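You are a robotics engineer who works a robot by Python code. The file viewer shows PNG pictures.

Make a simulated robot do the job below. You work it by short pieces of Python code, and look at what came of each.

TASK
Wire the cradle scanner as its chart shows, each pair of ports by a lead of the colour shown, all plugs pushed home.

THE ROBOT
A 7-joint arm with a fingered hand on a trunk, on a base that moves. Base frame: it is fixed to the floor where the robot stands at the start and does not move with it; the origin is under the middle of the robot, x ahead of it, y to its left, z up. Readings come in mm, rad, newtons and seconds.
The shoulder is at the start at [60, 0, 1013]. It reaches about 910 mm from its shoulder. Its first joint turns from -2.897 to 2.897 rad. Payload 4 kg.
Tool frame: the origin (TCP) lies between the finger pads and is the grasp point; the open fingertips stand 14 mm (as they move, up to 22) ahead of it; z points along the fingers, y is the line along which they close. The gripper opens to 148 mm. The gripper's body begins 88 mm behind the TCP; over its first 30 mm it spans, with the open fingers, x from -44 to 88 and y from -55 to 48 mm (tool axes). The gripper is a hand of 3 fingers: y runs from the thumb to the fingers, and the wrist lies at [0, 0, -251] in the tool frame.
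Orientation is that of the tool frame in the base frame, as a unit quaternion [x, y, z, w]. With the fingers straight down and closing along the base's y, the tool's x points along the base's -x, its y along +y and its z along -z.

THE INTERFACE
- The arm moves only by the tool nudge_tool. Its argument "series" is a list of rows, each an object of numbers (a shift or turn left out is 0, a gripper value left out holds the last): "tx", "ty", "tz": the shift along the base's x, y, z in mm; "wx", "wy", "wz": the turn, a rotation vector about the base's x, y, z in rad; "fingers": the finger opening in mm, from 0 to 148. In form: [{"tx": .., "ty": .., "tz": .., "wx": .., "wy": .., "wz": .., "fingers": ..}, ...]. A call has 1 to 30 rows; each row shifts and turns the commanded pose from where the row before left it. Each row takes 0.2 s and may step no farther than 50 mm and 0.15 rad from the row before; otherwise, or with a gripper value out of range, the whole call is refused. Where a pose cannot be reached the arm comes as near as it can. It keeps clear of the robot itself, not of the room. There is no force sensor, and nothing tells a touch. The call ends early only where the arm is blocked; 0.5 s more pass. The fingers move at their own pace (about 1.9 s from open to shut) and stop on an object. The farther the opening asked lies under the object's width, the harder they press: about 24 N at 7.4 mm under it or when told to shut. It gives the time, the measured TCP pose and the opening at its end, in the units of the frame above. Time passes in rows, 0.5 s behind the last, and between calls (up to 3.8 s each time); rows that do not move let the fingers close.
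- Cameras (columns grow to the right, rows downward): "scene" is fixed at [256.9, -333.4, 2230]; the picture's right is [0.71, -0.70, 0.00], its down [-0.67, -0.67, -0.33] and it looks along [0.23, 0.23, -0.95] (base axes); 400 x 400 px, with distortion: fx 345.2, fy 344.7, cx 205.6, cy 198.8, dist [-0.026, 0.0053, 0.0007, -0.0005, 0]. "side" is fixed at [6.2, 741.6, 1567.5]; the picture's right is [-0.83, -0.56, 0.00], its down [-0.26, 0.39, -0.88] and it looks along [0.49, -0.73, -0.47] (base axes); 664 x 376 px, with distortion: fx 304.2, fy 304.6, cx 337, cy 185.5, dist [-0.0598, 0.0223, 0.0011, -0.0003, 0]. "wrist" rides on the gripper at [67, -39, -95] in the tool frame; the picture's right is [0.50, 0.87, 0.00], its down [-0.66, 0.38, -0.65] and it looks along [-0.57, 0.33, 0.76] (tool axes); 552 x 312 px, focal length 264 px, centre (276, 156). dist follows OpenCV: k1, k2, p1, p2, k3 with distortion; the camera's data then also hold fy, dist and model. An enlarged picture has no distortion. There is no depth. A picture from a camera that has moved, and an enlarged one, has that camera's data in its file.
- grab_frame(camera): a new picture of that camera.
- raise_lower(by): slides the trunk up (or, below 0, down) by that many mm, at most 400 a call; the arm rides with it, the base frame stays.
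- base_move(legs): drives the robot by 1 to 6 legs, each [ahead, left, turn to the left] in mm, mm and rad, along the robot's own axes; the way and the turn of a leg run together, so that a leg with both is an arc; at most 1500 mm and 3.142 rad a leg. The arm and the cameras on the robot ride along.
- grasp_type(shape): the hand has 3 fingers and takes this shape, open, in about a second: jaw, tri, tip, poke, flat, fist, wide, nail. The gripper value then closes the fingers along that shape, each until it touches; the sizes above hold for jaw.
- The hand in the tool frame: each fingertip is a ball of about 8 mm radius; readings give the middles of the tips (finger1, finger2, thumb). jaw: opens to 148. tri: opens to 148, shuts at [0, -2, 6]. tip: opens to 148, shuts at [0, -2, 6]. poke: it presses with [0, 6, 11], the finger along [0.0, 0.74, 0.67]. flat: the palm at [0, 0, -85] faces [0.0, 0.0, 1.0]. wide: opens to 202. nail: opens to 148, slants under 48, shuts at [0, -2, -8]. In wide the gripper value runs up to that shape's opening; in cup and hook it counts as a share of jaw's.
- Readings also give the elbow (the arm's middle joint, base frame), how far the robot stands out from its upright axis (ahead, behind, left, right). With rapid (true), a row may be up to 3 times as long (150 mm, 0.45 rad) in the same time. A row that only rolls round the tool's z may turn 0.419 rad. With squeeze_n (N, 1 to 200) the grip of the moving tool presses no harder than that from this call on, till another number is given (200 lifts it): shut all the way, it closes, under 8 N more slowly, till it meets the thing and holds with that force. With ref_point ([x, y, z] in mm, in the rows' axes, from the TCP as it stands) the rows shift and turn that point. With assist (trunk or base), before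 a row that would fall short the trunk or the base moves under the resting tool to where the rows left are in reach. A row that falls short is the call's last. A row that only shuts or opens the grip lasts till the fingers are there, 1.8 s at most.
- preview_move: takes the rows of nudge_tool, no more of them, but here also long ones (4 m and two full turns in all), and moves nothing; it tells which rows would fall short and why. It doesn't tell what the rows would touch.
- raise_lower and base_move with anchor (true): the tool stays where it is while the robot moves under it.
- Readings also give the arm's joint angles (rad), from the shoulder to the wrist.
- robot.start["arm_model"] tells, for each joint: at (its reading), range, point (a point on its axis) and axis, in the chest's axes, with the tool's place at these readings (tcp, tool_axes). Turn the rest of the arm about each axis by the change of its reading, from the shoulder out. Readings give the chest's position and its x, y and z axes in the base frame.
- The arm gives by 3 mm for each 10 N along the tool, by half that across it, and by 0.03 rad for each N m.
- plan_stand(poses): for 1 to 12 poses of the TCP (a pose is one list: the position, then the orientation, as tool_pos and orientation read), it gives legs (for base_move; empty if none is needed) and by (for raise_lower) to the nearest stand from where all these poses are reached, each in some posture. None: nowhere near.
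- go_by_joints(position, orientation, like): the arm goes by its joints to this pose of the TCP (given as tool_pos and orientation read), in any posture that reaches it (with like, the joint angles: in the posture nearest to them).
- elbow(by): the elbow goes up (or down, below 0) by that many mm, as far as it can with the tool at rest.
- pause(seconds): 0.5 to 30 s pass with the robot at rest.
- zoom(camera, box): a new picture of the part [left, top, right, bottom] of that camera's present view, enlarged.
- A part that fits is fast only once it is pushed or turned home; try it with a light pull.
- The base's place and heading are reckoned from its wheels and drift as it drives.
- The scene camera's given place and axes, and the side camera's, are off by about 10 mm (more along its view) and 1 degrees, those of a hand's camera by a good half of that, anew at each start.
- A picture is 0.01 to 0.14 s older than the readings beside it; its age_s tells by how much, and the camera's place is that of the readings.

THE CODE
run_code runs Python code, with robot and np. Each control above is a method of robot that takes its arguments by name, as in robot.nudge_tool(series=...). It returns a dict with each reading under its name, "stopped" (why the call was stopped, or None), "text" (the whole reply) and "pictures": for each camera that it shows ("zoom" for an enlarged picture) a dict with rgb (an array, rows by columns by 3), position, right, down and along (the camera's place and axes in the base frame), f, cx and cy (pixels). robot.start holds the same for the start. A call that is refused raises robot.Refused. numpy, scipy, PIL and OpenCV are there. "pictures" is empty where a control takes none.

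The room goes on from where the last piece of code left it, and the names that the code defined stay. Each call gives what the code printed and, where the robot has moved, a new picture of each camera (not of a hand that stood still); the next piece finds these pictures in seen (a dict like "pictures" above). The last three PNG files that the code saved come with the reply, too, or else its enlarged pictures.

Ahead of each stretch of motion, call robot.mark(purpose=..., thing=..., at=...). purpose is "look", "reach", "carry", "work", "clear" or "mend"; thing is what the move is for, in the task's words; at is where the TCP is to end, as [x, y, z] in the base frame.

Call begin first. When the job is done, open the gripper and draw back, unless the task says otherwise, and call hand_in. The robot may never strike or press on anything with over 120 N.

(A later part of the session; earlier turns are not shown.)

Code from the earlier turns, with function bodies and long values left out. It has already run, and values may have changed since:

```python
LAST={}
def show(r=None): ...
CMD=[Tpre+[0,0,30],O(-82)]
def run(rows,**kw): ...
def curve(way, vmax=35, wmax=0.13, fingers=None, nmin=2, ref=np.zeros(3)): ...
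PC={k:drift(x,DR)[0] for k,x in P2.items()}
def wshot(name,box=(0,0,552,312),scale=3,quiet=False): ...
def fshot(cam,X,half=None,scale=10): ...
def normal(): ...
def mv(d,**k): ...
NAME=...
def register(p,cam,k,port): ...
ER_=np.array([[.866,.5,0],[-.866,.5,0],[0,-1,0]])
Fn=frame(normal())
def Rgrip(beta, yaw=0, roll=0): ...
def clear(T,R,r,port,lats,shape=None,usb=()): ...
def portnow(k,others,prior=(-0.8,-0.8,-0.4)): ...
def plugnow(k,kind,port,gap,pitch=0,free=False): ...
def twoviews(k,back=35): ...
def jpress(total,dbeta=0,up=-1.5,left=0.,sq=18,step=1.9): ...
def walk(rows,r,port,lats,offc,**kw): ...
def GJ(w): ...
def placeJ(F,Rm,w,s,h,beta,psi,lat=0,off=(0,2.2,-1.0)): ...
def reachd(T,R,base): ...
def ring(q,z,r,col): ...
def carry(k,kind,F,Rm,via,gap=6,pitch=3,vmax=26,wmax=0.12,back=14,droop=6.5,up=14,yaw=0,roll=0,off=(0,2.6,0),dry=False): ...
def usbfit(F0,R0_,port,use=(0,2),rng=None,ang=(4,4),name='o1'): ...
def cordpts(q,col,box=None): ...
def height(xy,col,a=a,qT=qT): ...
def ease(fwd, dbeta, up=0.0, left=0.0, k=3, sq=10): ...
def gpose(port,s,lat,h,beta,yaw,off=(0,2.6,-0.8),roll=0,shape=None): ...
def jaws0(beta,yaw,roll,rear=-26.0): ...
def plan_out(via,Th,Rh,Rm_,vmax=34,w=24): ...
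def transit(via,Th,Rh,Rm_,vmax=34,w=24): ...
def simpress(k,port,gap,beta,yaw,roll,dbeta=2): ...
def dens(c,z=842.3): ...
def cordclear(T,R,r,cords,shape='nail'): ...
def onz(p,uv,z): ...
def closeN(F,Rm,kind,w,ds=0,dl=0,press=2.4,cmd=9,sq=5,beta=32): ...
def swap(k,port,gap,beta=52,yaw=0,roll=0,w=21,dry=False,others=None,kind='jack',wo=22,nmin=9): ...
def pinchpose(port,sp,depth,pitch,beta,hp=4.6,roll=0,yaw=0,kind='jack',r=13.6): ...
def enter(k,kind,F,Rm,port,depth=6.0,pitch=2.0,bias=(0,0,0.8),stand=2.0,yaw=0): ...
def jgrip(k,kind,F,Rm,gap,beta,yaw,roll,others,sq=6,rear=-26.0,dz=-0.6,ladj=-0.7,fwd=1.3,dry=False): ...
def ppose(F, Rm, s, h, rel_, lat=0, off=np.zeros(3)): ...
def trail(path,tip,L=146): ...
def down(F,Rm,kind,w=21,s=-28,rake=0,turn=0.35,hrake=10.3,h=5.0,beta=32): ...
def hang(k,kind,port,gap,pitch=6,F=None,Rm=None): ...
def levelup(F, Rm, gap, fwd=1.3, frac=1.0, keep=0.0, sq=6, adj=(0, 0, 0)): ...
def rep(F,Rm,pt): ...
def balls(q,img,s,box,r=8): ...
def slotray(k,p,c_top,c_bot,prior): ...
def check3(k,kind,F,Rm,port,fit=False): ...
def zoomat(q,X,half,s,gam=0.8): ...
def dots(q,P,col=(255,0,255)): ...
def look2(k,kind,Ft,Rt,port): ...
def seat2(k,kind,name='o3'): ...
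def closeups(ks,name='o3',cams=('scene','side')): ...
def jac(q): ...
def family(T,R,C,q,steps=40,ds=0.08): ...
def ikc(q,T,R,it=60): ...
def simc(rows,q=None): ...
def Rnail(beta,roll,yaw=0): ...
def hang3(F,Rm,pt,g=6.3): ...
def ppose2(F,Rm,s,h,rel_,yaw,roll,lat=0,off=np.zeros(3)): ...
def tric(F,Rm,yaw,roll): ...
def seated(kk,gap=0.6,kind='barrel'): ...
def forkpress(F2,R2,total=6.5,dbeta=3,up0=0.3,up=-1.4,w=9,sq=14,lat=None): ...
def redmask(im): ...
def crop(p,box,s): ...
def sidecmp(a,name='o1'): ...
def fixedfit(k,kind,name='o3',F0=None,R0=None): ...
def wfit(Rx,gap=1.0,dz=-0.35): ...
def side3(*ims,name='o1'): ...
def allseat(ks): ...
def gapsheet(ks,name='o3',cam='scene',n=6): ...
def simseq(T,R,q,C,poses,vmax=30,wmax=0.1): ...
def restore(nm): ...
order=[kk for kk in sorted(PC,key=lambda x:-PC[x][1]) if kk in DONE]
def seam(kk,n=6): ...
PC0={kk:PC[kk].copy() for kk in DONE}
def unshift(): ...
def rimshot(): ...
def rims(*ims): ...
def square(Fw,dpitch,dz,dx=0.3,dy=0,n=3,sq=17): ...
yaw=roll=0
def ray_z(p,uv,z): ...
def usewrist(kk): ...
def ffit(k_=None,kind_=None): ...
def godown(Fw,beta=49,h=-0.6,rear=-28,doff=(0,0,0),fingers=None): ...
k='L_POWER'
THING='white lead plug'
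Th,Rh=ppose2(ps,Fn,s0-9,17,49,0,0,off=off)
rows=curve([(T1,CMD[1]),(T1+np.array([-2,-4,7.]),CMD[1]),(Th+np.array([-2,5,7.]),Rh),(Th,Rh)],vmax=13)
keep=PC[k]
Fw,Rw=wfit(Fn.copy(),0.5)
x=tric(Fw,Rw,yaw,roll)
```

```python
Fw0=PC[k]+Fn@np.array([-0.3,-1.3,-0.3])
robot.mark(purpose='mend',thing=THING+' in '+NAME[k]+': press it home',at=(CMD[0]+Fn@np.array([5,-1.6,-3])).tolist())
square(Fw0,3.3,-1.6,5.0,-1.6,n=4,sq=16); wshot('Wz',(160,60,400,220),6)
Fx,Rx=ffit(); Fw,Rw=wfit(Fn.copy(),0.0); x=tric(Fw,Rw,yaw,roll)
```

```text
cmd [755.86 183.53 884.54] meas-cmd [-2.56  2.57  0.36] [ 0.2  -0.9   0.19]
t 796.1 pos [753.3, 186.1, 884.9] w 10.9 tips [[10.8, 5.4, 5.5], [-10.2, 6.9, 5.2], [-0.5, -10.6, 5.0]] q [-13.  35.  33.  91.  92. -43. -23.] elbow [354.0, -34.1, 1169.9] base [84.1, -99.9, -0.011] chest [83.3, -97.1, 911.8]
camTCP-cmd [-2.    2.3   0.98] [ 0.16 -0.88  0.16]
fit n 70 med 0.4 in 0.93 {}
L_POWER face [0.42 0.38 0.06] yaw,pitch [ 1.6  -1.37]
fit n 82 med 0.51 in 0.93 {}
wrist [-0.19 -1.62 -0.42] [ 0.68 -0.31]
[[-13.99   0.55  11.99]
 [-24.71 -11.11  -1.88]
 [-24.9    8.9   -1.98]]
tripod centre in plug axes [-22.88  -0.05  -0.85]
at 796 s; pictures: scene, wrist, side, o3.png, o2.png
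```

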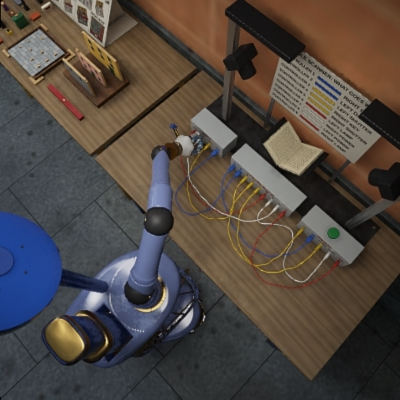

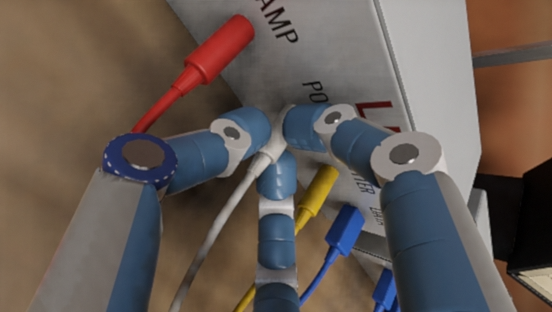

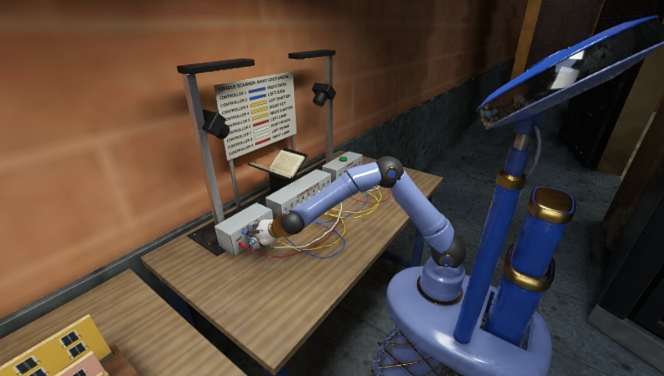

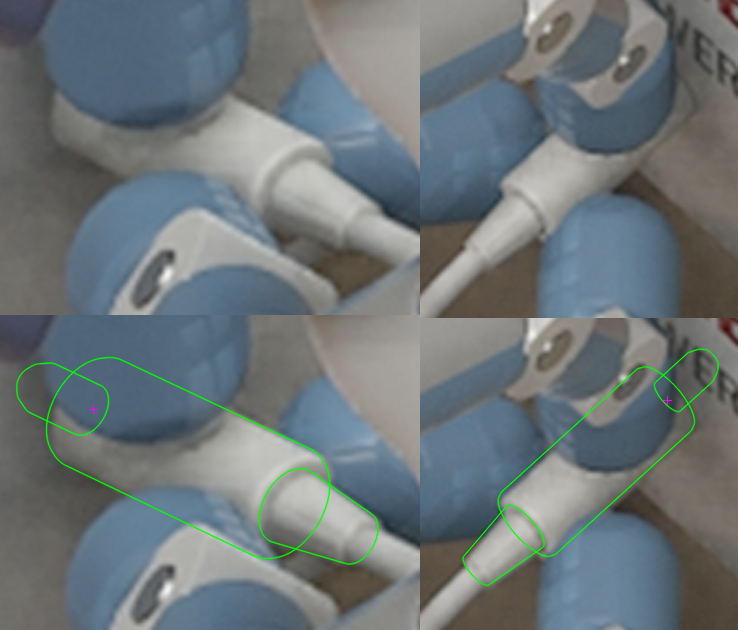

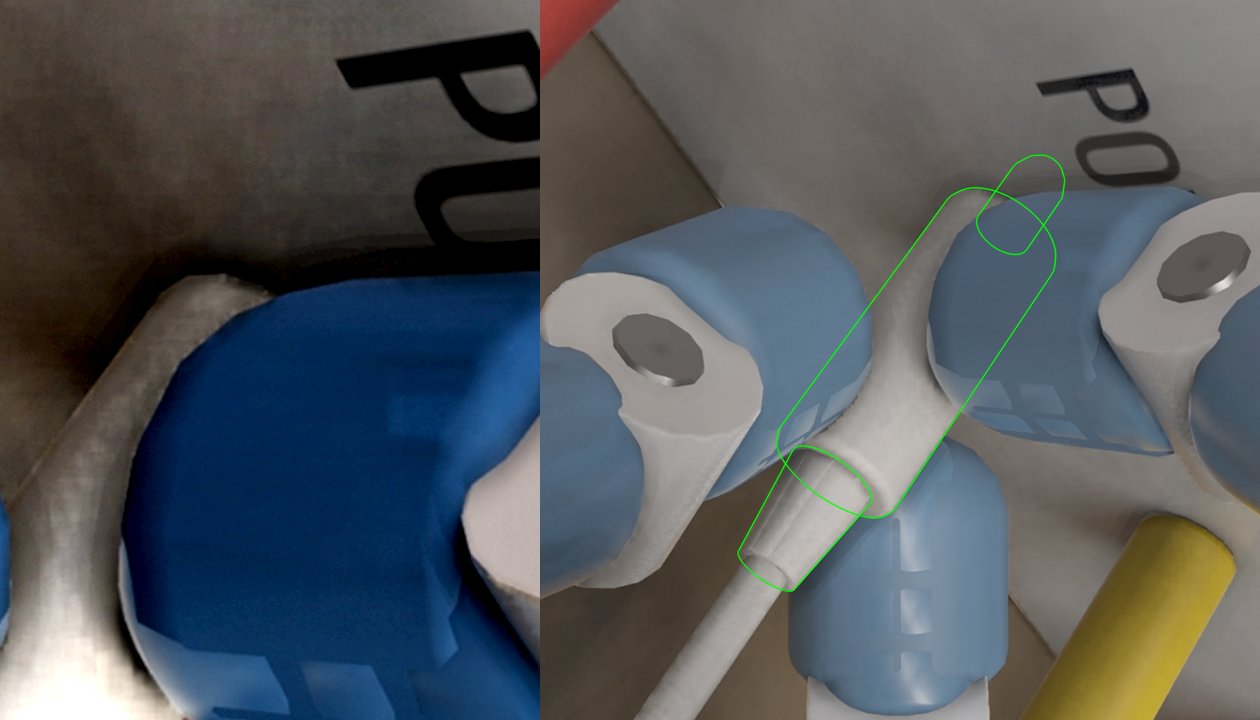

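```python
robot.mark(purpose='mend',thing=THING+' in '+NAME[k]+': check it with a light pull',at=(CMD[0]+Fn@np.array([-4.0,1.6,2.0])).tolist())
run([mv((-2.0,0.9,1.0)),mv((-2.0,0.9,1.0))],squeeze_n=12); show()
Fx,Rx=ffit()
```

```text
cmd [751.88 185.39 886.54] meas-cmd [ 0.12  0.61 -0.84] [ 0.19 -0.75  0.15]
t 796.9 pos [752.0, 186.0, 885.7] w 10.8 tips [[10.8, 5.4, 5.5], [-10.2, 6.9, 5.2], [-0.5, -10.6, 5.0]] q [-13.  35.  33.  91.  92. -43. -23.] elbow [354.2, -33.9, 1169.1] base [84.4, -99.9, -0.011] chest [84.1, -98.4, 910.5]
fit n 79 med 0.58 in 0.9 {}
L_POWER face [0.68 0.24 0.03] yaw,pitch [ 2.26 -2.38]
at 797 s; pictures: scene, wrist, side, o3.png
```

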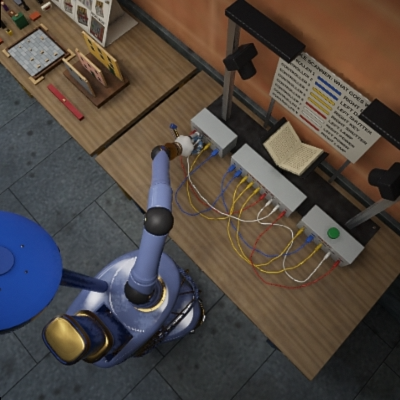

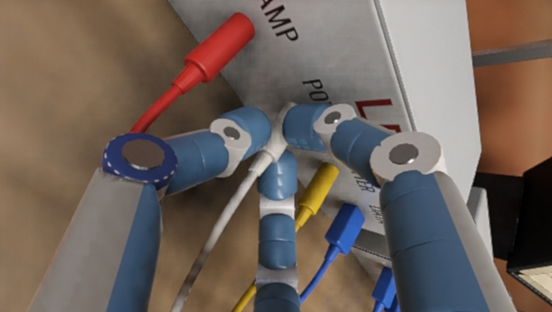

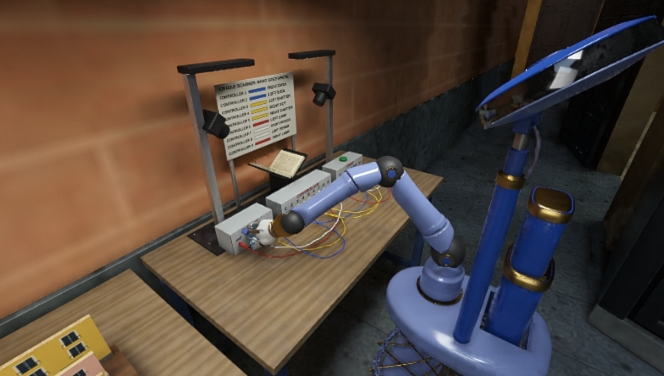

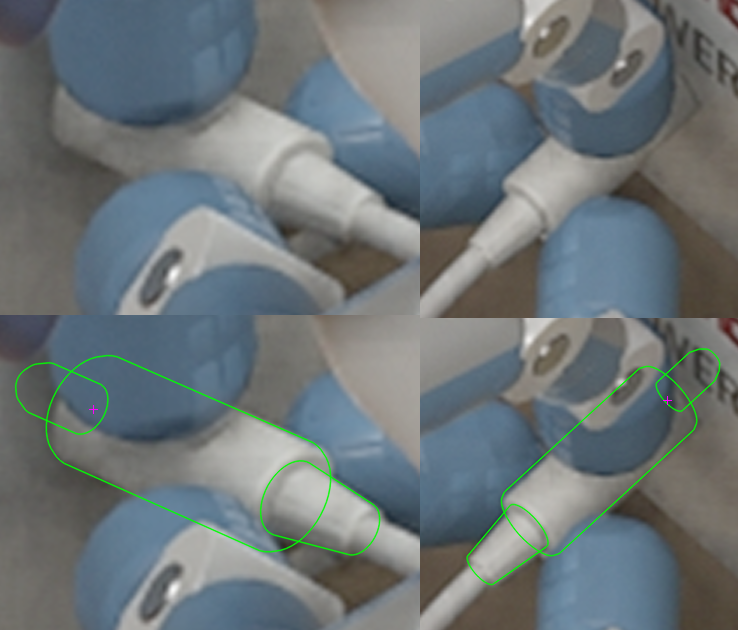

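```python
robot.mark(purpose='clear',thing=THING+' in '+NAME[k],at=(CMD[0]-CMD[1][:,2]*13+np.array([0,0,8.5])).tolist())
run([dict(fingers=18.5,tz=0.9,ty=0.4)]); show()
```

```text
cmd [751.88 185.79 887.44] meas-cmd [-0.58  0.81 -1.44] [ 0.02 -0.43  0.03]
t 798.2 pos [751.3, 186.6, 886.0] w 19.3 tips [[13.7, 7.9, 5.4], [-15.2, 8.9, 5.0], [0.6, -16.0, 5.8]] q [-13.  35.  33.  91.  93. -43. -24.] elbow [354.4, -33.0, 1169.4] base [84.3, -99.9, -0.011] chest [84.1, -98.4, 910.6]
at 798 s; pictures: scene, wrist, side
```

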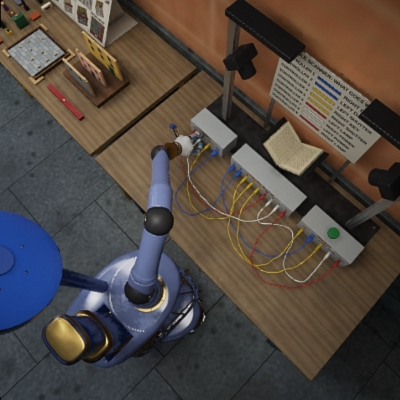

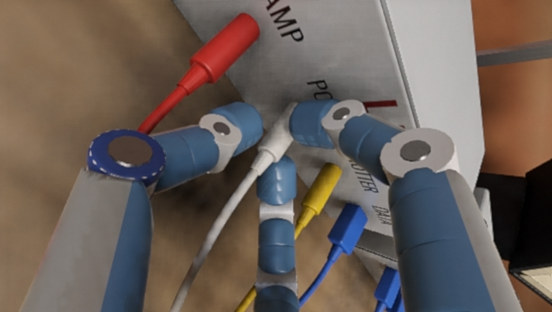

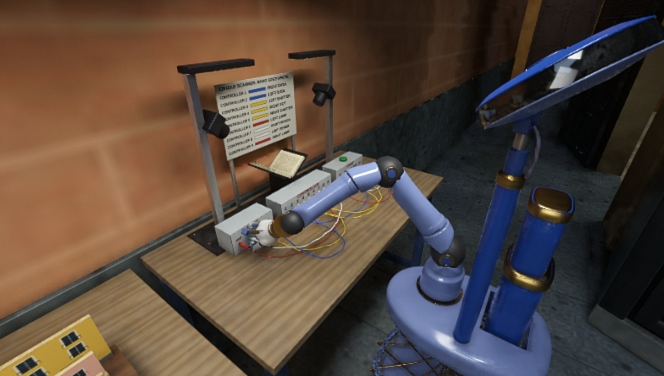

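```python
def upose(F,beta,r,xs,zs,yaw=0,roll=0,off=np.zeros(3)):
    # pose with the mid-point of the side tips (opening radius r) at plug coordinates (xs,0,zs)
    R_=Rgrip(beta,yaw,roll); G=ER_[1:].mean(0)*r+[0,0,6.]; return F+Fn@np.array([xs,0,zs])-R_@G-off,R_
F_=PC0['L_DATA']
for beta in (49,52,55):
    for r,xs,zs in ((20.5,-28.5,-3),(20.5,-28,-2),(18.3,-27.3,-1.8)):
        T_,R_=upose(F_,beta,r,xs,zs); tips=((ER_*r+[0,0,6.])@R_.T+T_-F_)@Fn
        print(beta,r,tips.round(1).tolist(),clear(T_,R_,r,F_,[0,45.7],shape='jaw',usb=(0,)))
```

```text
49 20.5 [[-8.3, -0.0, 20.2], [-28.5, -17.8, -3.0], [-28.5, 17.8, -3.0]] {0: (0.8, 11.2), 45.7: (4.8, 2.1), 'table': 28.9, 'panel': -0.2}
49 20.5 [[-7.8, -0.0, 21.2], [-28.0, -17.8, -2.0], [-28.0, 17.8, -2.0]] {0: (0.6, 11.3), 45.7: (4.7, 2.7), 'table': 29.9, 'panel': -0.7}
49 18.3 [[-9.3, -0.0, 18.9], [-27.3, -15.8, -1.8], [-27.3, 15.8, -1.8]] {0: (-1.3, 9.9), 45.7: (6.2, 4.0), 'table': 30.1, 'panel': 0.8}
52 20.5 [[-9.6, -0.0, 21.2], [-28.5, -17.8, -3.0], [-28.5, 17.8, -3.0]] {0: (0.8, 11.2), 45.7: (4.7, 1.2), 'table': 28.9, 'panel': 1.3}
52 20.5 [[-9.1, -0.0, 22.2], [-28.0, -17.8, -2.0], [-28.0, 17.8, -2.0]] {0: (0.6, 11.3), 45.7: (4.7, 1.9), 'table': 29.9, 'panel': 0.8}
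52 18.3 [[-10.4, -0.0, 19.8], [-27.3, -15.8, -1.8], [-27.3, 15.8, -1.8]] {0: (-1.3, 9.8), 45.7: (6.1, 2.9), 'table': 30.1, 'panel': 2.1}
55 20.5 [[-10.9, -0.0, 22.2], [-28.5, -17.8, -3.0], [-28.5, 17.8, -3.0]] {0: (0.8, 11.2), 45.7: (4.8, 0.2), 'table': 28.8, 'panel': 2.6}
55 20.5 [[-10.4, -0.0, 23.2], [-28.0, -17.8, -2.0], [-28.0, 17.8, -2.0]] {0: (0.6, 11.3), 45.7: (4.6, 0.8), 'table': 29.8, 'panel': 2.1}
55 18.3 [[-11.6, -0.0, 20.7], [-27.3, -15.8, -1.8], [-27.3, 15.8, -1.8]] {0: (-1.3, 9.8), 45.7: (6.0, 1.8), 'table': 30.0, 'panel': 3.3}
at 798 s; pictures: none, as the robot has not moved
```

```python
for beta in (42,45,49):
    for r,xs,zs in ((15,-39.5,-0.5),(15,-35.5,-0.5)):
        T_,R_=upose(F_,beta,r,xs,zs); tips=((ER_*r+[0,0,6.])@R_.T+T_-F_)@Fn
        print(beta,r,tips.round(1).tolist(),clear(T_,R_,r,F_,[0,45.7,35.6,-35.6],shape='jaw',usb=(0,35.6,-35.6)))
for roll_ in (-25,-15,15,25):
    T_,R_=upose(F_,45,15,-35.5,-0.5,roll=roll_); tips=((ER_*15+[0,0,6.])@R_.T+T_-F_)@Fn
    print(roll_,tips.round(1).tolist(),clear(T_,R_,15,F_,[0,-35.6],shape='jaw',usb=(0,35.6,-35.6)))
for yaw_ in (-10,10):
    T_,R_=upose(F_,45,15,-35.5,-0.5,yaw=yaw_); tips=((ER_*15+[0,0,6.])@R_.T+T_-F_)@Fn
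    print('yaw',yaw_,tips.round(1).tolist(),clear(T_,R_,15,F_,[0,-35.6],shape='jaw',usb=(0,35.6,-35.6)))
```

```text
42 15 [[-22.8, -0.0, 14.6], [-39.5, -13.0, -0.5], [-39.5, 13.0, -0.5]] {0: (0.3, 2.6), 45.7: (14.9, 9.5), 35.6: (6.5, 1.4), -35.6: (6.5, 1.4), 'table': 31.4, 'panel': 13.4}
42 15 [[-18.8, -0.0, 14.6], [-35.5, -13.0, -0.5], [-35.5, 13.0, -0.5]] {0: (-1.5, 3.9), 45.7: (12.9, 9.2), 35.6: (4.5, 1.1), -35.6: (4.5, 1.1), 'table': 31.4, 'panel': 9.4}
45 15 [[-23.6, -0.0, 15.4], [-39.5, -13.0, -0.5], [-39.5, 13.0, -0.5]] {0: (1.1, 2.6), 45.7: (14.9, 8.8), 35.6: (6.6, 0.9), -35.6: (6.6, 0.9), 'table': 31.4, 'panel': 14.6}
45 15 [[-19.6, -0.0, 15.4], [-35.5, -13.0, -0.5], [-35.5, 13.0, -0.5]] {0: (-1.5, 3.9), 45.7: (12.9, 8.4), 35.6: (4.5, 0.6), -35.6: (4.5, 0.6), 'table': 31.4, 'panel': 10.6}
49 15 [[-24.7, -0.0, 16.5], [-39.5, -13.0, -0.5], [-39.5, 13.0, -0.5]] {0: (1.8, 2.6), 45.7: (14.9, 7.5), 35.6: (6.6, 0.1), -35.6: (6.6, 0.1), 'table': 31.4, 'panel': 16.3}
49 15 [[-20.7, -0.0, 16.5], [-35.5, -13.0, -0.5], [-35.5, 13.0, -0.5]] {0: (-1.5, 3.9), 45.7: (12.8, 7.2), 35.6: (4.5, -0.2), -35.6: (4.5, -0.2), 'table': 31.4, 'panel': 12.3}
-25 [[-19.6, -6.7, 13.9], [-35.5, -11.8, -6.0], [-35.5, 11.8, 5.0]] {0: (-1.4, 3.8), -35.6: (4.5, -10.7), 'table': 25.0, 'panel': 10.6}
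-15 [[-19.6, -4.1, 14.9], [-35.5, -12.5, -3.9], [-35.5, 12.5, 2.9]] {0: (-1.5, 3.8), -35.6: (3.5, -5.9), 'table': 27.9, 'panel': 10.6}
15 [[-19.6, 4.1, 14.9], [-35.5, -12.5, 2.9], [-35.5, 12.5, -3.9]] {0: (-1.5, 3.8), -35.6: (6.5, 6.9), 'table': 27.9, 'panel': 10.6}
25 [[-19.6, 6.7, 13.9], [-35.5, -11.8, 5.0], [-35.5, 11.8, -6.0]] {0: (-1.4, 3.8), -35.6: (8.1, 10.7), 'table': 25.0, 'panel': 10.6}
yaw -10 [[-19.8, 2.8, 15.4], [-33.2, -12.8, -0.5], [-37.8, 12.8, -0.5]] {0: (-3.3, 2.9), -35.6: (0.8, -1.7), 'table': 31.4, 'panel': 10.9}
yaw 10 [[-19.8, -2.8, 15.4], [-37.8, -12.8, -0.5], [-33.2, 12.8, -0.5]] {0: (-3.3, 2.9), -35.6: (7.5, 3.7), 'table': 31.4, 'panel': 10.9}
at 798 s; pictures: none, as the robot has not moved
```

```python
ps_prev=PC0[k]+np.array([10.5,-4.5,-0.36])
k='L_DATA'; kind='usb'; THING='blue lead plug'; DR=np.array([10.6,-4.0,0]); usewrist(k)
ps=PC0[k]+np.array([9.3,-4.9,-0.36]); off=np.array([0.3,-0.3,-3.0])
Th,Rh=upose(ps,47,15,-45,14,off=off)
T0=CMD[0].copy(); zt=CMD[1][:,2]; T1=T0-zt*13+np.array([0,0,8.])
rows=curve([(T1,CMD[1]),(T1+np.array([-3,-6,8.]),CMD[1]),(Th+np.array([-1,10,9.]),Rh),(Th,Rh)],vmax=20)
rows[2]['fingers']=14.5
walk(rows,17.2,ps_prev,[0,-45.8,-91.6],off,shape='jaw',usb=(-91.6,)); print(len(rows)); print(simc(rows)[-1].round(0))
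```

```text
{0: (0.7, 6.1), -45.8: (10.3, 6.5), -91.6: (49.2, 39.5), 'table': 34.2, 'panel': 9.3}
{0: (8.6, 9.3), -45.8: (16.4, 15.0), -91.6: (50.5, 43.9), 'table': 49.6, 'panel': 16.4}
{0: (11.4, 11.1), -45.8: (10.6, 10.7), -91.6: (39.0, 36.2), 'table': 51.7, 'panel': 19.1}
{0: (24.9, 22.4), -45.8: (15.6, 15.5), -91.6: (25.3, 22.9), 'table': 53.0, 'panel': 20.9}
{0: (42.4, 37.9), -45.8: (13.2, 12.7), -91.6: (14.3, 13.6), 'table': 53.6, 'panel': 21.8}
{0: (56.6, 50.2), -45.8: (21.5, 19.5), -91.6: (13.1, 12.5), 'table': 52.7, 'panel': 21.5}
{0: (59.7, 49.8), -45.8: (21.7, 17.0), -91.6: (9.7, 9.1), 'table': 44.7, 'panel': 20.5}
7
[   2.   25.   37.  100.  108.  -35.  -39.    0.  311.  -82. 1205.]
at 798 s; pictures: none, as the robot has not moved
```

```python
robot.mark(purpose='mend',thing=THING+' in '+NAME[k]+': reach behind its body',at=Th.tolist())
run(rows); show(); wshot('Wz',(160,60,400,220),6); Fw,Rw=wfit(Fn.copy(),0.7)
keep=PC[k]; unshift(); allseat(['L_LAMP','L_POWER','L_SHUT']); PC[k]=keep
Fx,Rx=ffit()
```

```text
cmd [731.8   94.76 906.41] meas-cmd [ 0.1   1.34 -3.91] [ 0.15 -0.31 -0.06]
t 800.1 pos [731.9, 96.1, 902.5] w 14.7 tips [[13.4, 6.8, 5.2], [-13.5, 8.5, 5.4], [0.6, -16.0, 5.8]] q [  1.  25.  36. 101. 106. -34. -37.] elbow [312.3, -82.9, 1203.3] base [84.3, -99.9, -0.011] chest [84.1, -98.4, 910.6]
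camTCP-cmd [-0.67 -0.11 -3.79] [ 0.1  -0.35 -0.12]
fit n 64 med 0.58 in 0.81 {}
wrist [-3.18 -0.87 -0.36] [-2.18 -0.01]
[[-29.37  -0.23  30.3 ]
 [-43.88 -15.65  13.62]
 [-44.63  12.61  13.37]]
L_LAMP R1l scene 0.26 (yaw 1.8) side -0.38 (yaw 0.1)
L_POWER W2l scene 0.12 (yaw 1.4) side -0.50 (yaw -0.3)
L_SHUT Y1l scene 0.12 (yaw 0.7) side -0.26 (yaw -0.3)
fit n 102 med 0.48 in 0.98 {}
L_DATA face [-0.01  0.03 -0.54] yaw,pitch [-1.33  1.29]
at 800 s; pictures: scene, wrist, side, o2.png, o3.png
```

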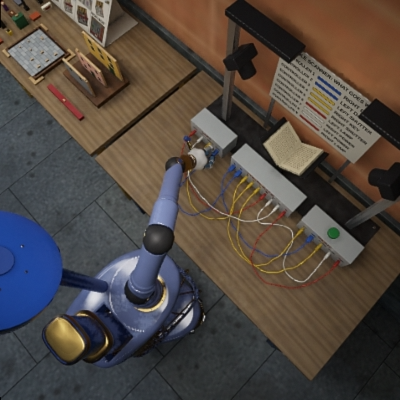

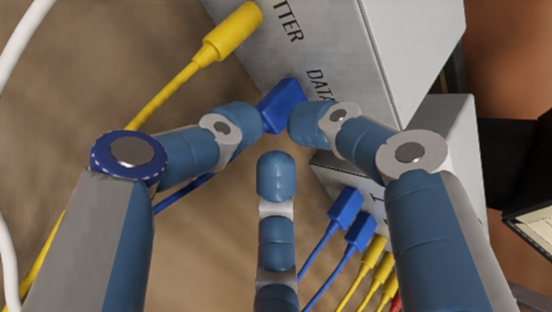

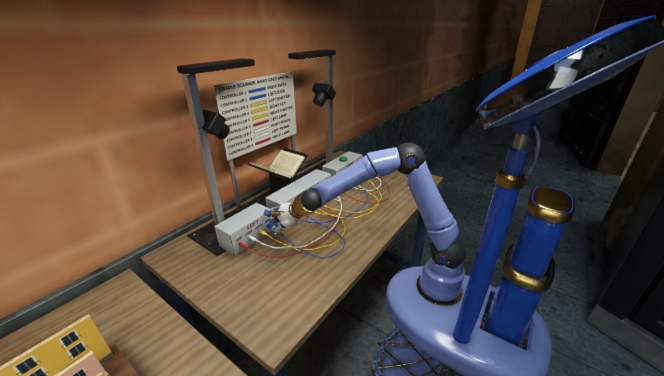

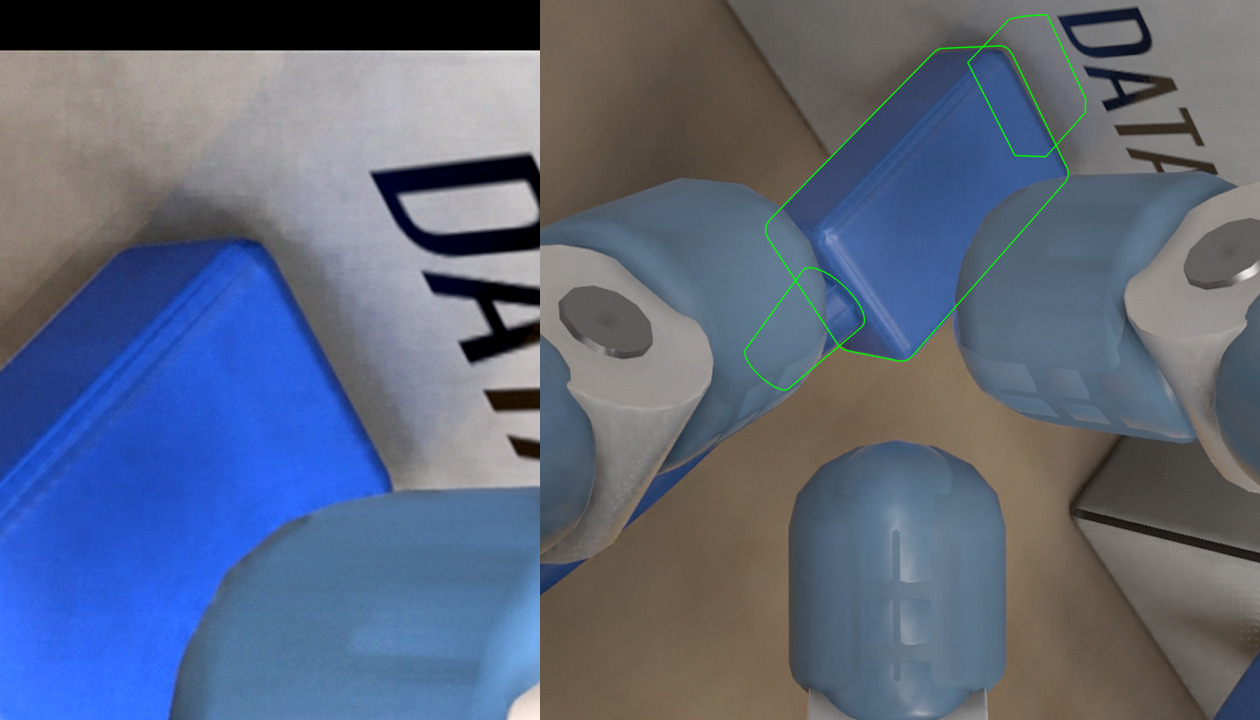

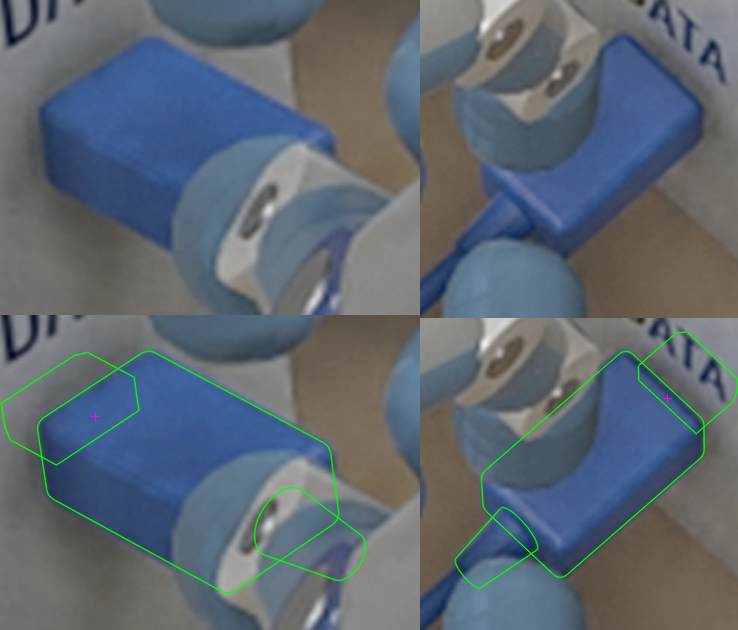

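```python
b0=register(fshot('side',PC0[k]-normal()*15),'side',k,PC0[k]); c0=register(fshot('scene',PC0[k]-normal()*15),'scene',k,PC0[k])
d=Fn@np.array([3.6,1.3,-13.8])
robot.mark(purpose='mend',thing=THING+' in '+NAME[k]+': tips behind its shoulders',at=(CMD[0]+d).tolist())
run(curve([(CMD[0]+Fn@np.array([1.5,1.3,-7]),CMD[1]),(CMD[0]+d,CMD[1])],vmax=5,fingers=11.3),squeeze_n=20); show(); wshot('Wz',(160,60,400,220),6); Fw,Rw=wfit(Fn.copy(),2.2)
Fx,Rx=ffit()
```

```text
cmd [735.42  96.01 892.61] meas-cmd [ 1.18  0.39 -3.61] [ 0.15 -0.31 -0.06]
t 801.2 pos [736.6, 96.4, 889.0] w 11.5 tips [[11.8, 7.0, 5.6], [-11.1, 6.3, 5.7], [-1.1, -13.0, 6.4]] q [  0.  26.  35. 101. 103. -34. -35.] elbow [320.2, -79.9, 1203.0] base [84.3, -99.9, -0.011] chest [84.1, -98.4, 910.6]
camTCP-cmd [ 1.66 -0.54 -2.5 ] [ 0.01 -0.33 -0.06]
fit n 75 med 0.13 in 0.92 {}
wrist [-1.29 -1.25 -0.37] [-2.1   1.02]
[[-25.61   0.29  17.03]
 [-39.08 -11.03   2.36]
 [-40.04  10.66   1.18]]
fit n 96 med 0.34 in 0.92 {}
L_DATA face [-0.19 -0.01 -0.57] yaw,pitch [-2.02  1.66]
at 801 s; pictures: scene, wrist, side, o2.png, o3.png
```

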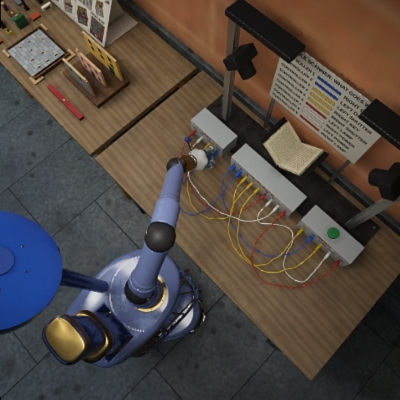

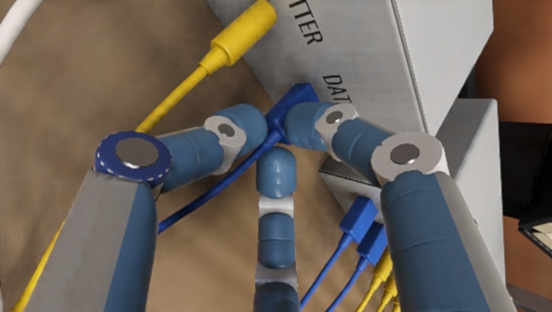

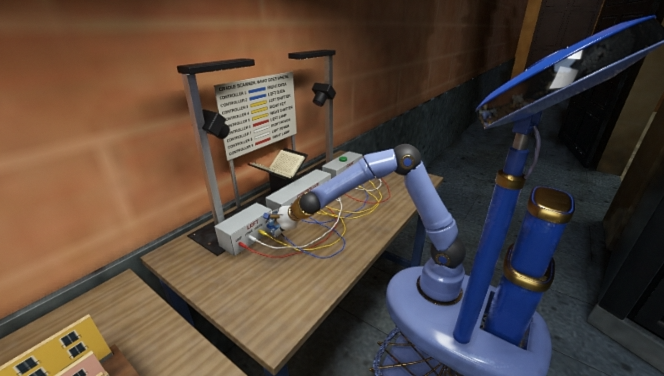

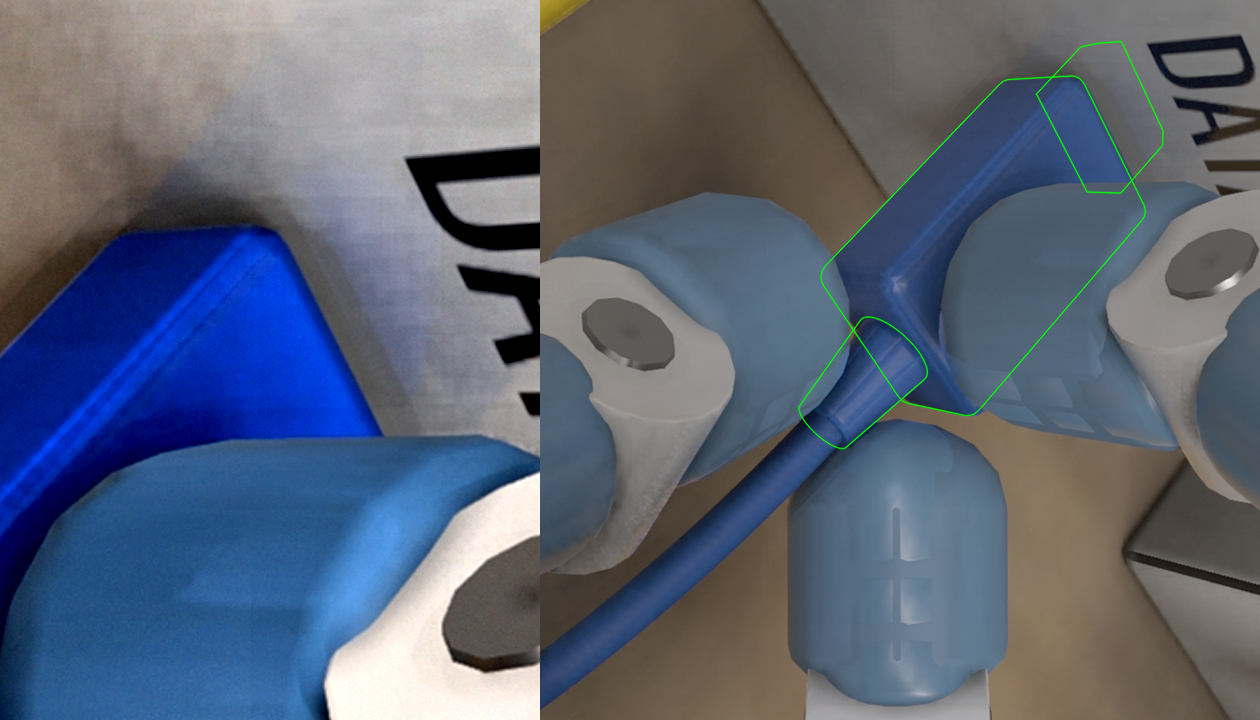

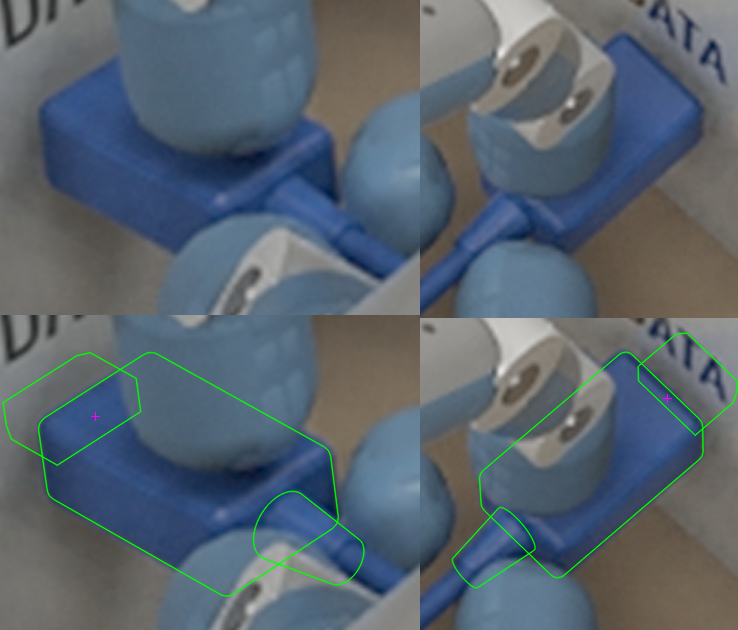

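```python
robot.mark(purpose='mend',thing=THING+' in '+NAME[k]+': press it home',at=(CMD[0]+Fn@np.array([8.8,-1.8,-2.6])).tolist())
run([mv((2.0,-0.1,-1.3)),mv((2.4,-0.5,-0.4)),mv((2.4,-0.6,-0.5)),mv((2.0,-0.6,-0.4))]); show(); wshot('Wz',(160,60,400,220),6); Fw,Rw=wfit(Fn.copy(),1.0)
Fx,Rx=ffit()
```

```text
cmd [744.19  94.06 890.01] meas-cmd [-2.09  0.34 -2.31] [ 0.15 -0.07 -0.21]
t 802.4 pos [742.1, 94.4, 887.7] w 12.5 tips [[11.8, 7.0, 5.6], [-14.6, 6.1, 6.3], [-0.5, -14.3, 6.0]] q [  0.  27.  35. 100. 103. -34. -36.] elbow [327.1, -82.0, 1193.4] base [84.2, -99.9, -0.011] chest [83.7, -98.4, 910.6]
camTCP-cmd [-2.07  1.4  -2.56] [ 0.08 -0.09 -0.2 ]
fit n 80 med 0.53 in 0.79 {}
wrist [-2.86  0.62 -0.37] [-2.12  1.03]
[[-18.97  -1.31  14.2 ]
 [-34.21 -14.21  -3.09]
 [-33.86  10.53  -1.39]]
fit n 78 med 0.46 in 0.96 {}
L_DATA face [ 0.13  0.02 -0.64] yaw,pitch [0.15 2.06]
at 802 s; pictures: scene, wrist, side, o2.png, o3.png
```

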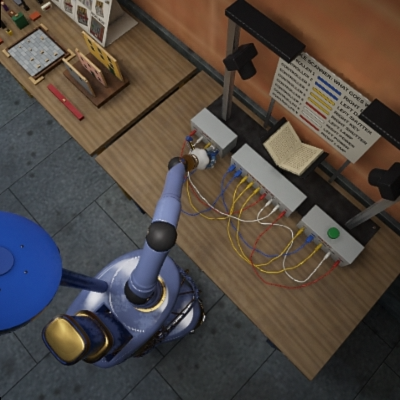

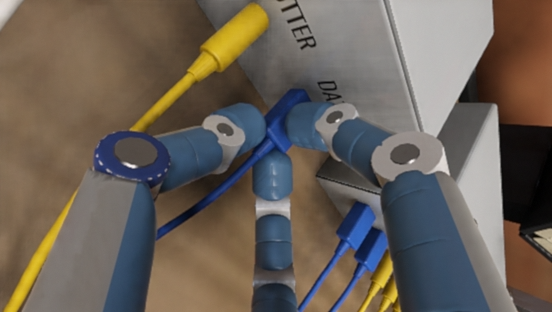

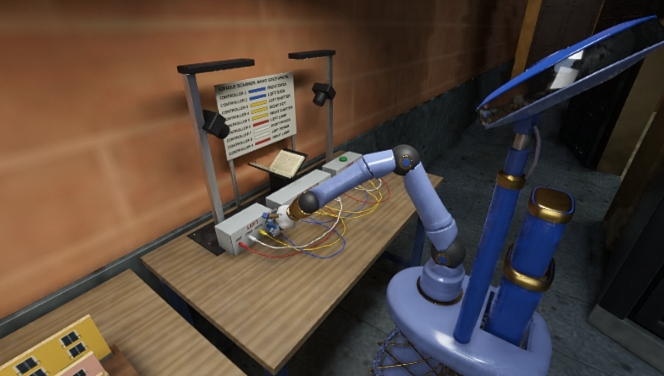

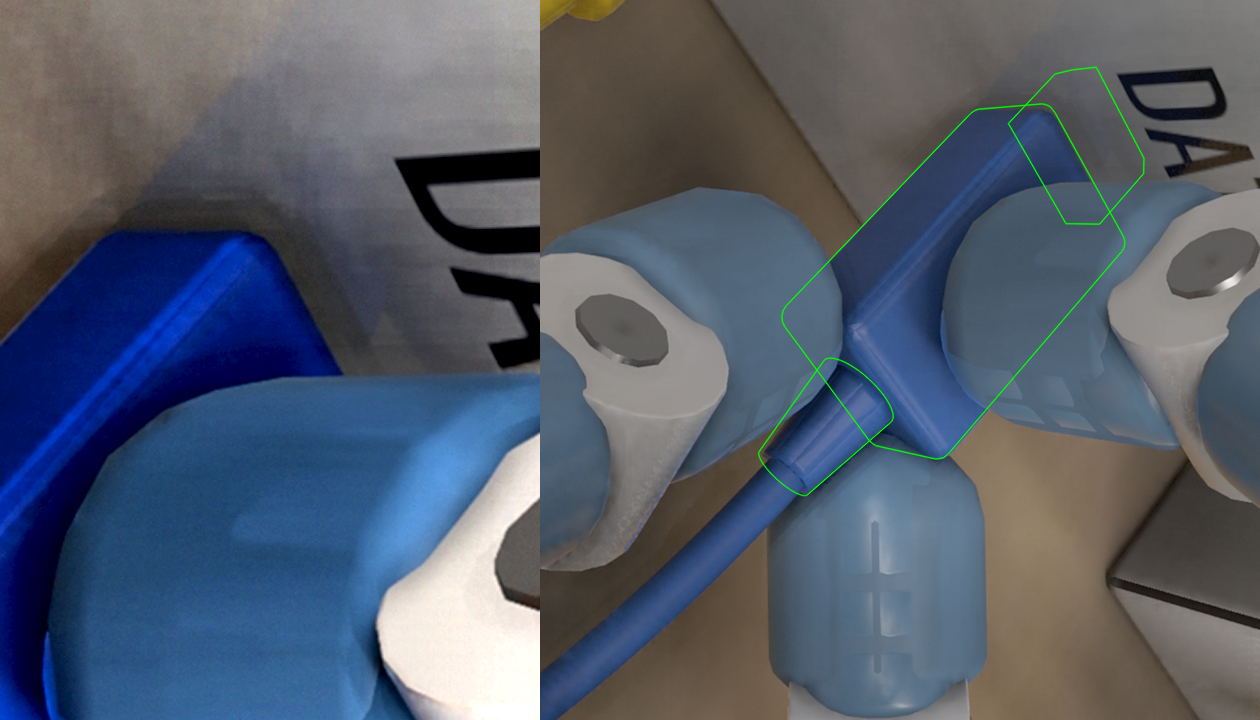

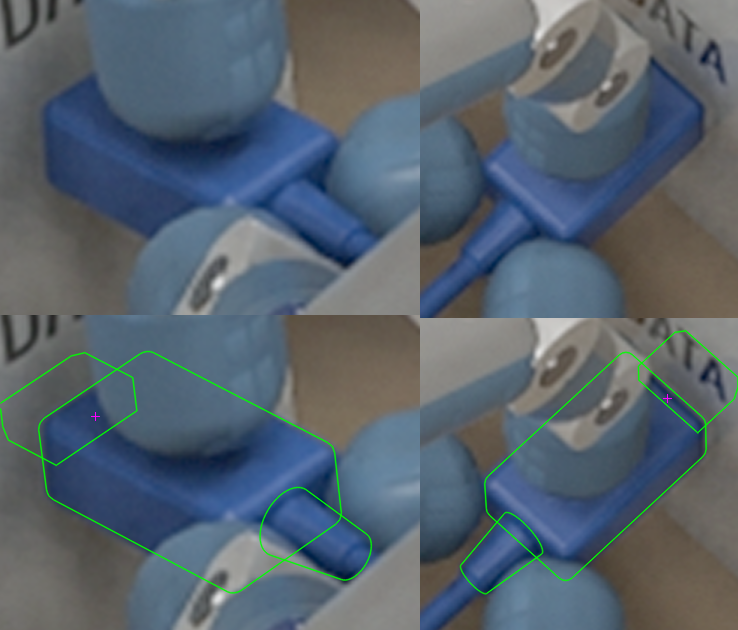

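```python
run([mv((0.8,0.3,0.7)),mv((0.8,0.3,0.7))]); show(); wshot('Wz',(160,60,400,220),6); Fw,Rw=wfit(Fn.copy(),1.5)
Fx,Rx=ffit()
```

```text
cmd [745.8   94.64 891.41] meas-cmd [-3.6  -0.74 -2.31] [ 0.15 -0.07 -0.21]
t 803.3 pos [742.2, 93.9, 889.1] w 9.6 tips [[11.8, 7.0, 5.6], [-14.2, 6.9, 7.1], [-0.6, -13.8, 7.3]] q [  0.  27.  35.  99. 104. -34. -36.] elbow [327.1, -82.0, 1193.4] base [84.2, -99.9, -0.011] chest [83.7, -97.8, 912.2]
camTCP-cmd [-3.98  0.04 -2.07] [ 0.09 -0.09 -0.2 ]
fit n 78 med 0.45 in 0.74 {}
wrist [-2.89 -0.97 -0.36] [-1.03  0.25]
[[-19.43  -0.14  15.83]
 [-33.59 -13.23  -1.68]
 [-32.82  11.5   -0.73]]
fit n 49 med 0.47 in 1.0 {}
L_DATA face [ 0.36 -0.14 -0.52] yaw,pitch [0.41 0.72]
at 803 s; pictures: scene, wrist, side, o2.png, o3.png
```

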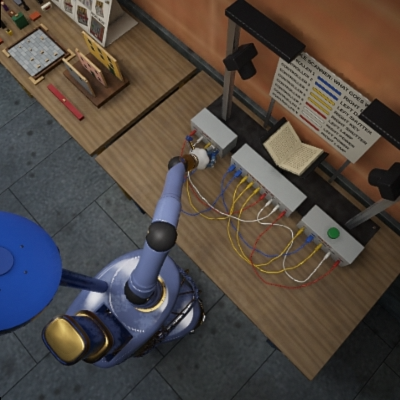

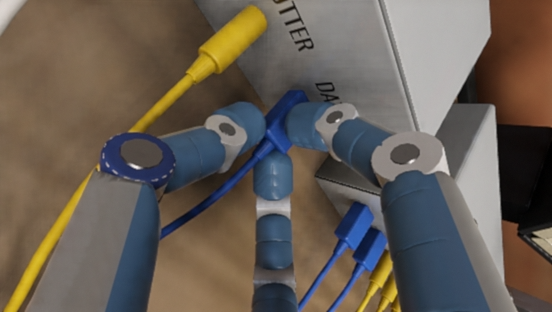

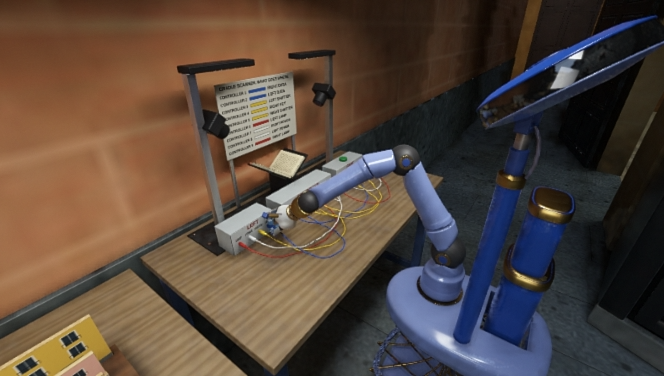

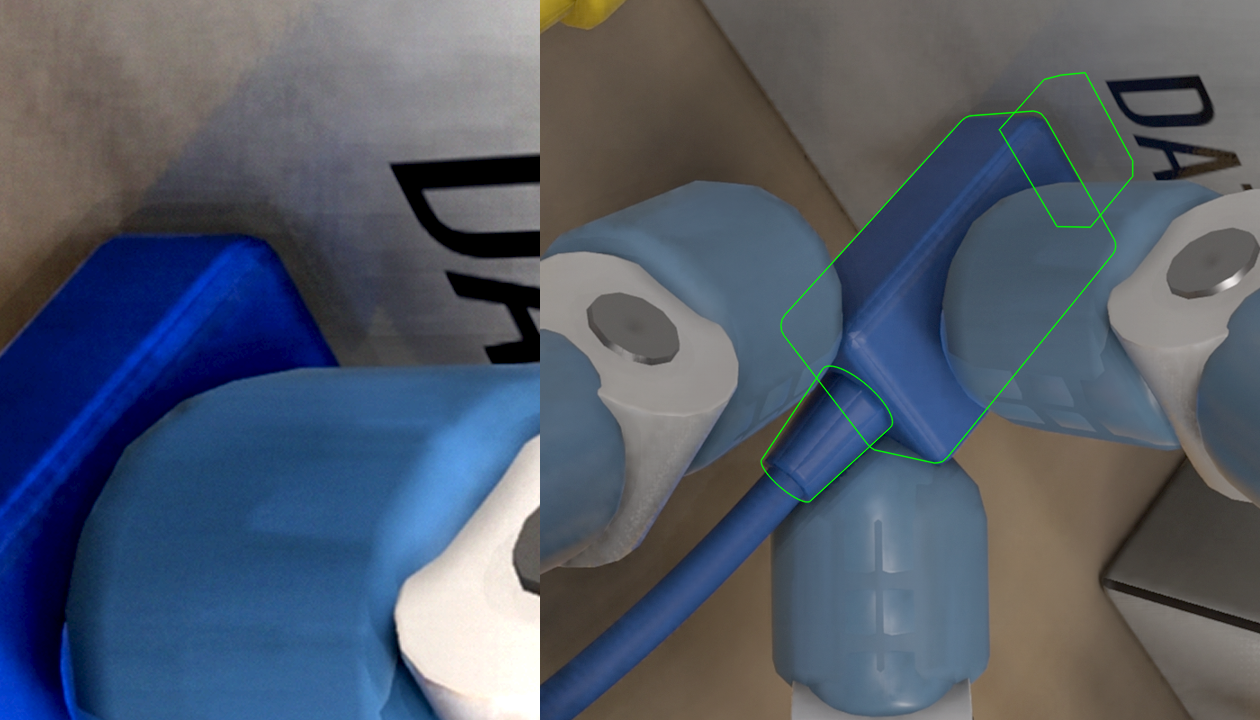

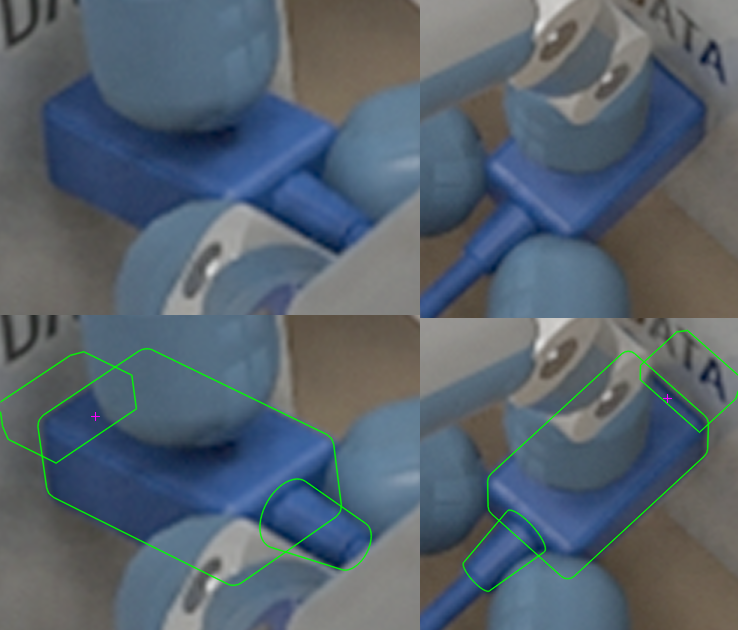

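```python
T0=CMD[0].copy(); way=[(T0+Fn@np.array([-7.5,0.3,0.3]),CMD[1]),(T0+Fn@np.array([-13,0.3,9]),CMD[1]),(T0+Fn@np.array([-18,-2,28]),CMD[1])]
robot.mark(purpose='clear',thing=THING+' in '+NAME[k],at=way[-1][0].tolist())
run(curve(way,vmax=9)); show(); unshift(); allseat(order)
```

```text
cmd [727.77  92.93 919.41] meas-cmd [-0.87  0.77 -1.81] [ 0.04 -0.34 -0.1 ]
t 804.9 pos [726.9, 93.7, 917.6] w 11.9 tips [[11.8, 7.0, 5.6], [-12.4, 7.3, 6.1], [-0.4, -14.2, 5.8]] q [  2.  23.  37. 101. 109. -35. -41.] elbow [304.4, -87.6, 1212.7] base [84.3, -99.9, -0.011] chest [85.4, -96.9, 911.4]
L_LAMP R1l scene 0.15 (yaw 1.8) side -0.42 (yaw 0.1)
L_POWER W2l scene -0.35 (yaw 1.2) side -0.49 (yaw -0.3)
L_SHUT Y1l scene 0.12 (yaw 1.1) side -0.24 (yaw -0.3)
L_DATA B2l scene 0.72 (yaw 1.5) side -0.22 (yaw -0.4)
C1 B1l scene -0.03 (yaw 0.6) side hidden
C2 B2r scene -0.16 (yaw 2.0) side hidden
C3 Y1r scene 0.25 (yaw 1.2) side hidden
C4 Y2l scene 0.21 (yaw -0.2) side hidden
C5 Y3l scene 0.22 (yaw 0.1) side hidden
C6 R1r scene 0.23 (yaw 0.3) side hidden
C7 W1l scene 0.20 (yaw -0.2) side -0.15 (yaw -1.7)
C8 W2r scene -0.22 (yaw 0.6) side -1.73 (yaw -6.1)
C9 R2l scene 0.21 (yaw 0.1) side -0.69 (yaw -0.4)
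R_KEY Y2r scene 0.61 (yaw -0.1) side -2.84 (yaw -3.4)
R_DATA B1r scene 0.20 (yaw -0.2) side 0.56 (yaw 1.6)
R_SHUT Y3r scene 0.54 (yaw 0.4) side -0.73 (yaw 0.9)
R_POWER W1r scene 0.26 (yaw 0.5) side -0.64 (yaw -2.6)
R_LAMP R2r scene 0.58 (yaw 1.3) side 0.88 (yaw 0.6)
at 805 s; pictures: scene, wrist, side, 7580_zoom.png, 7581_zoom.png, 7582_zoom.png
```

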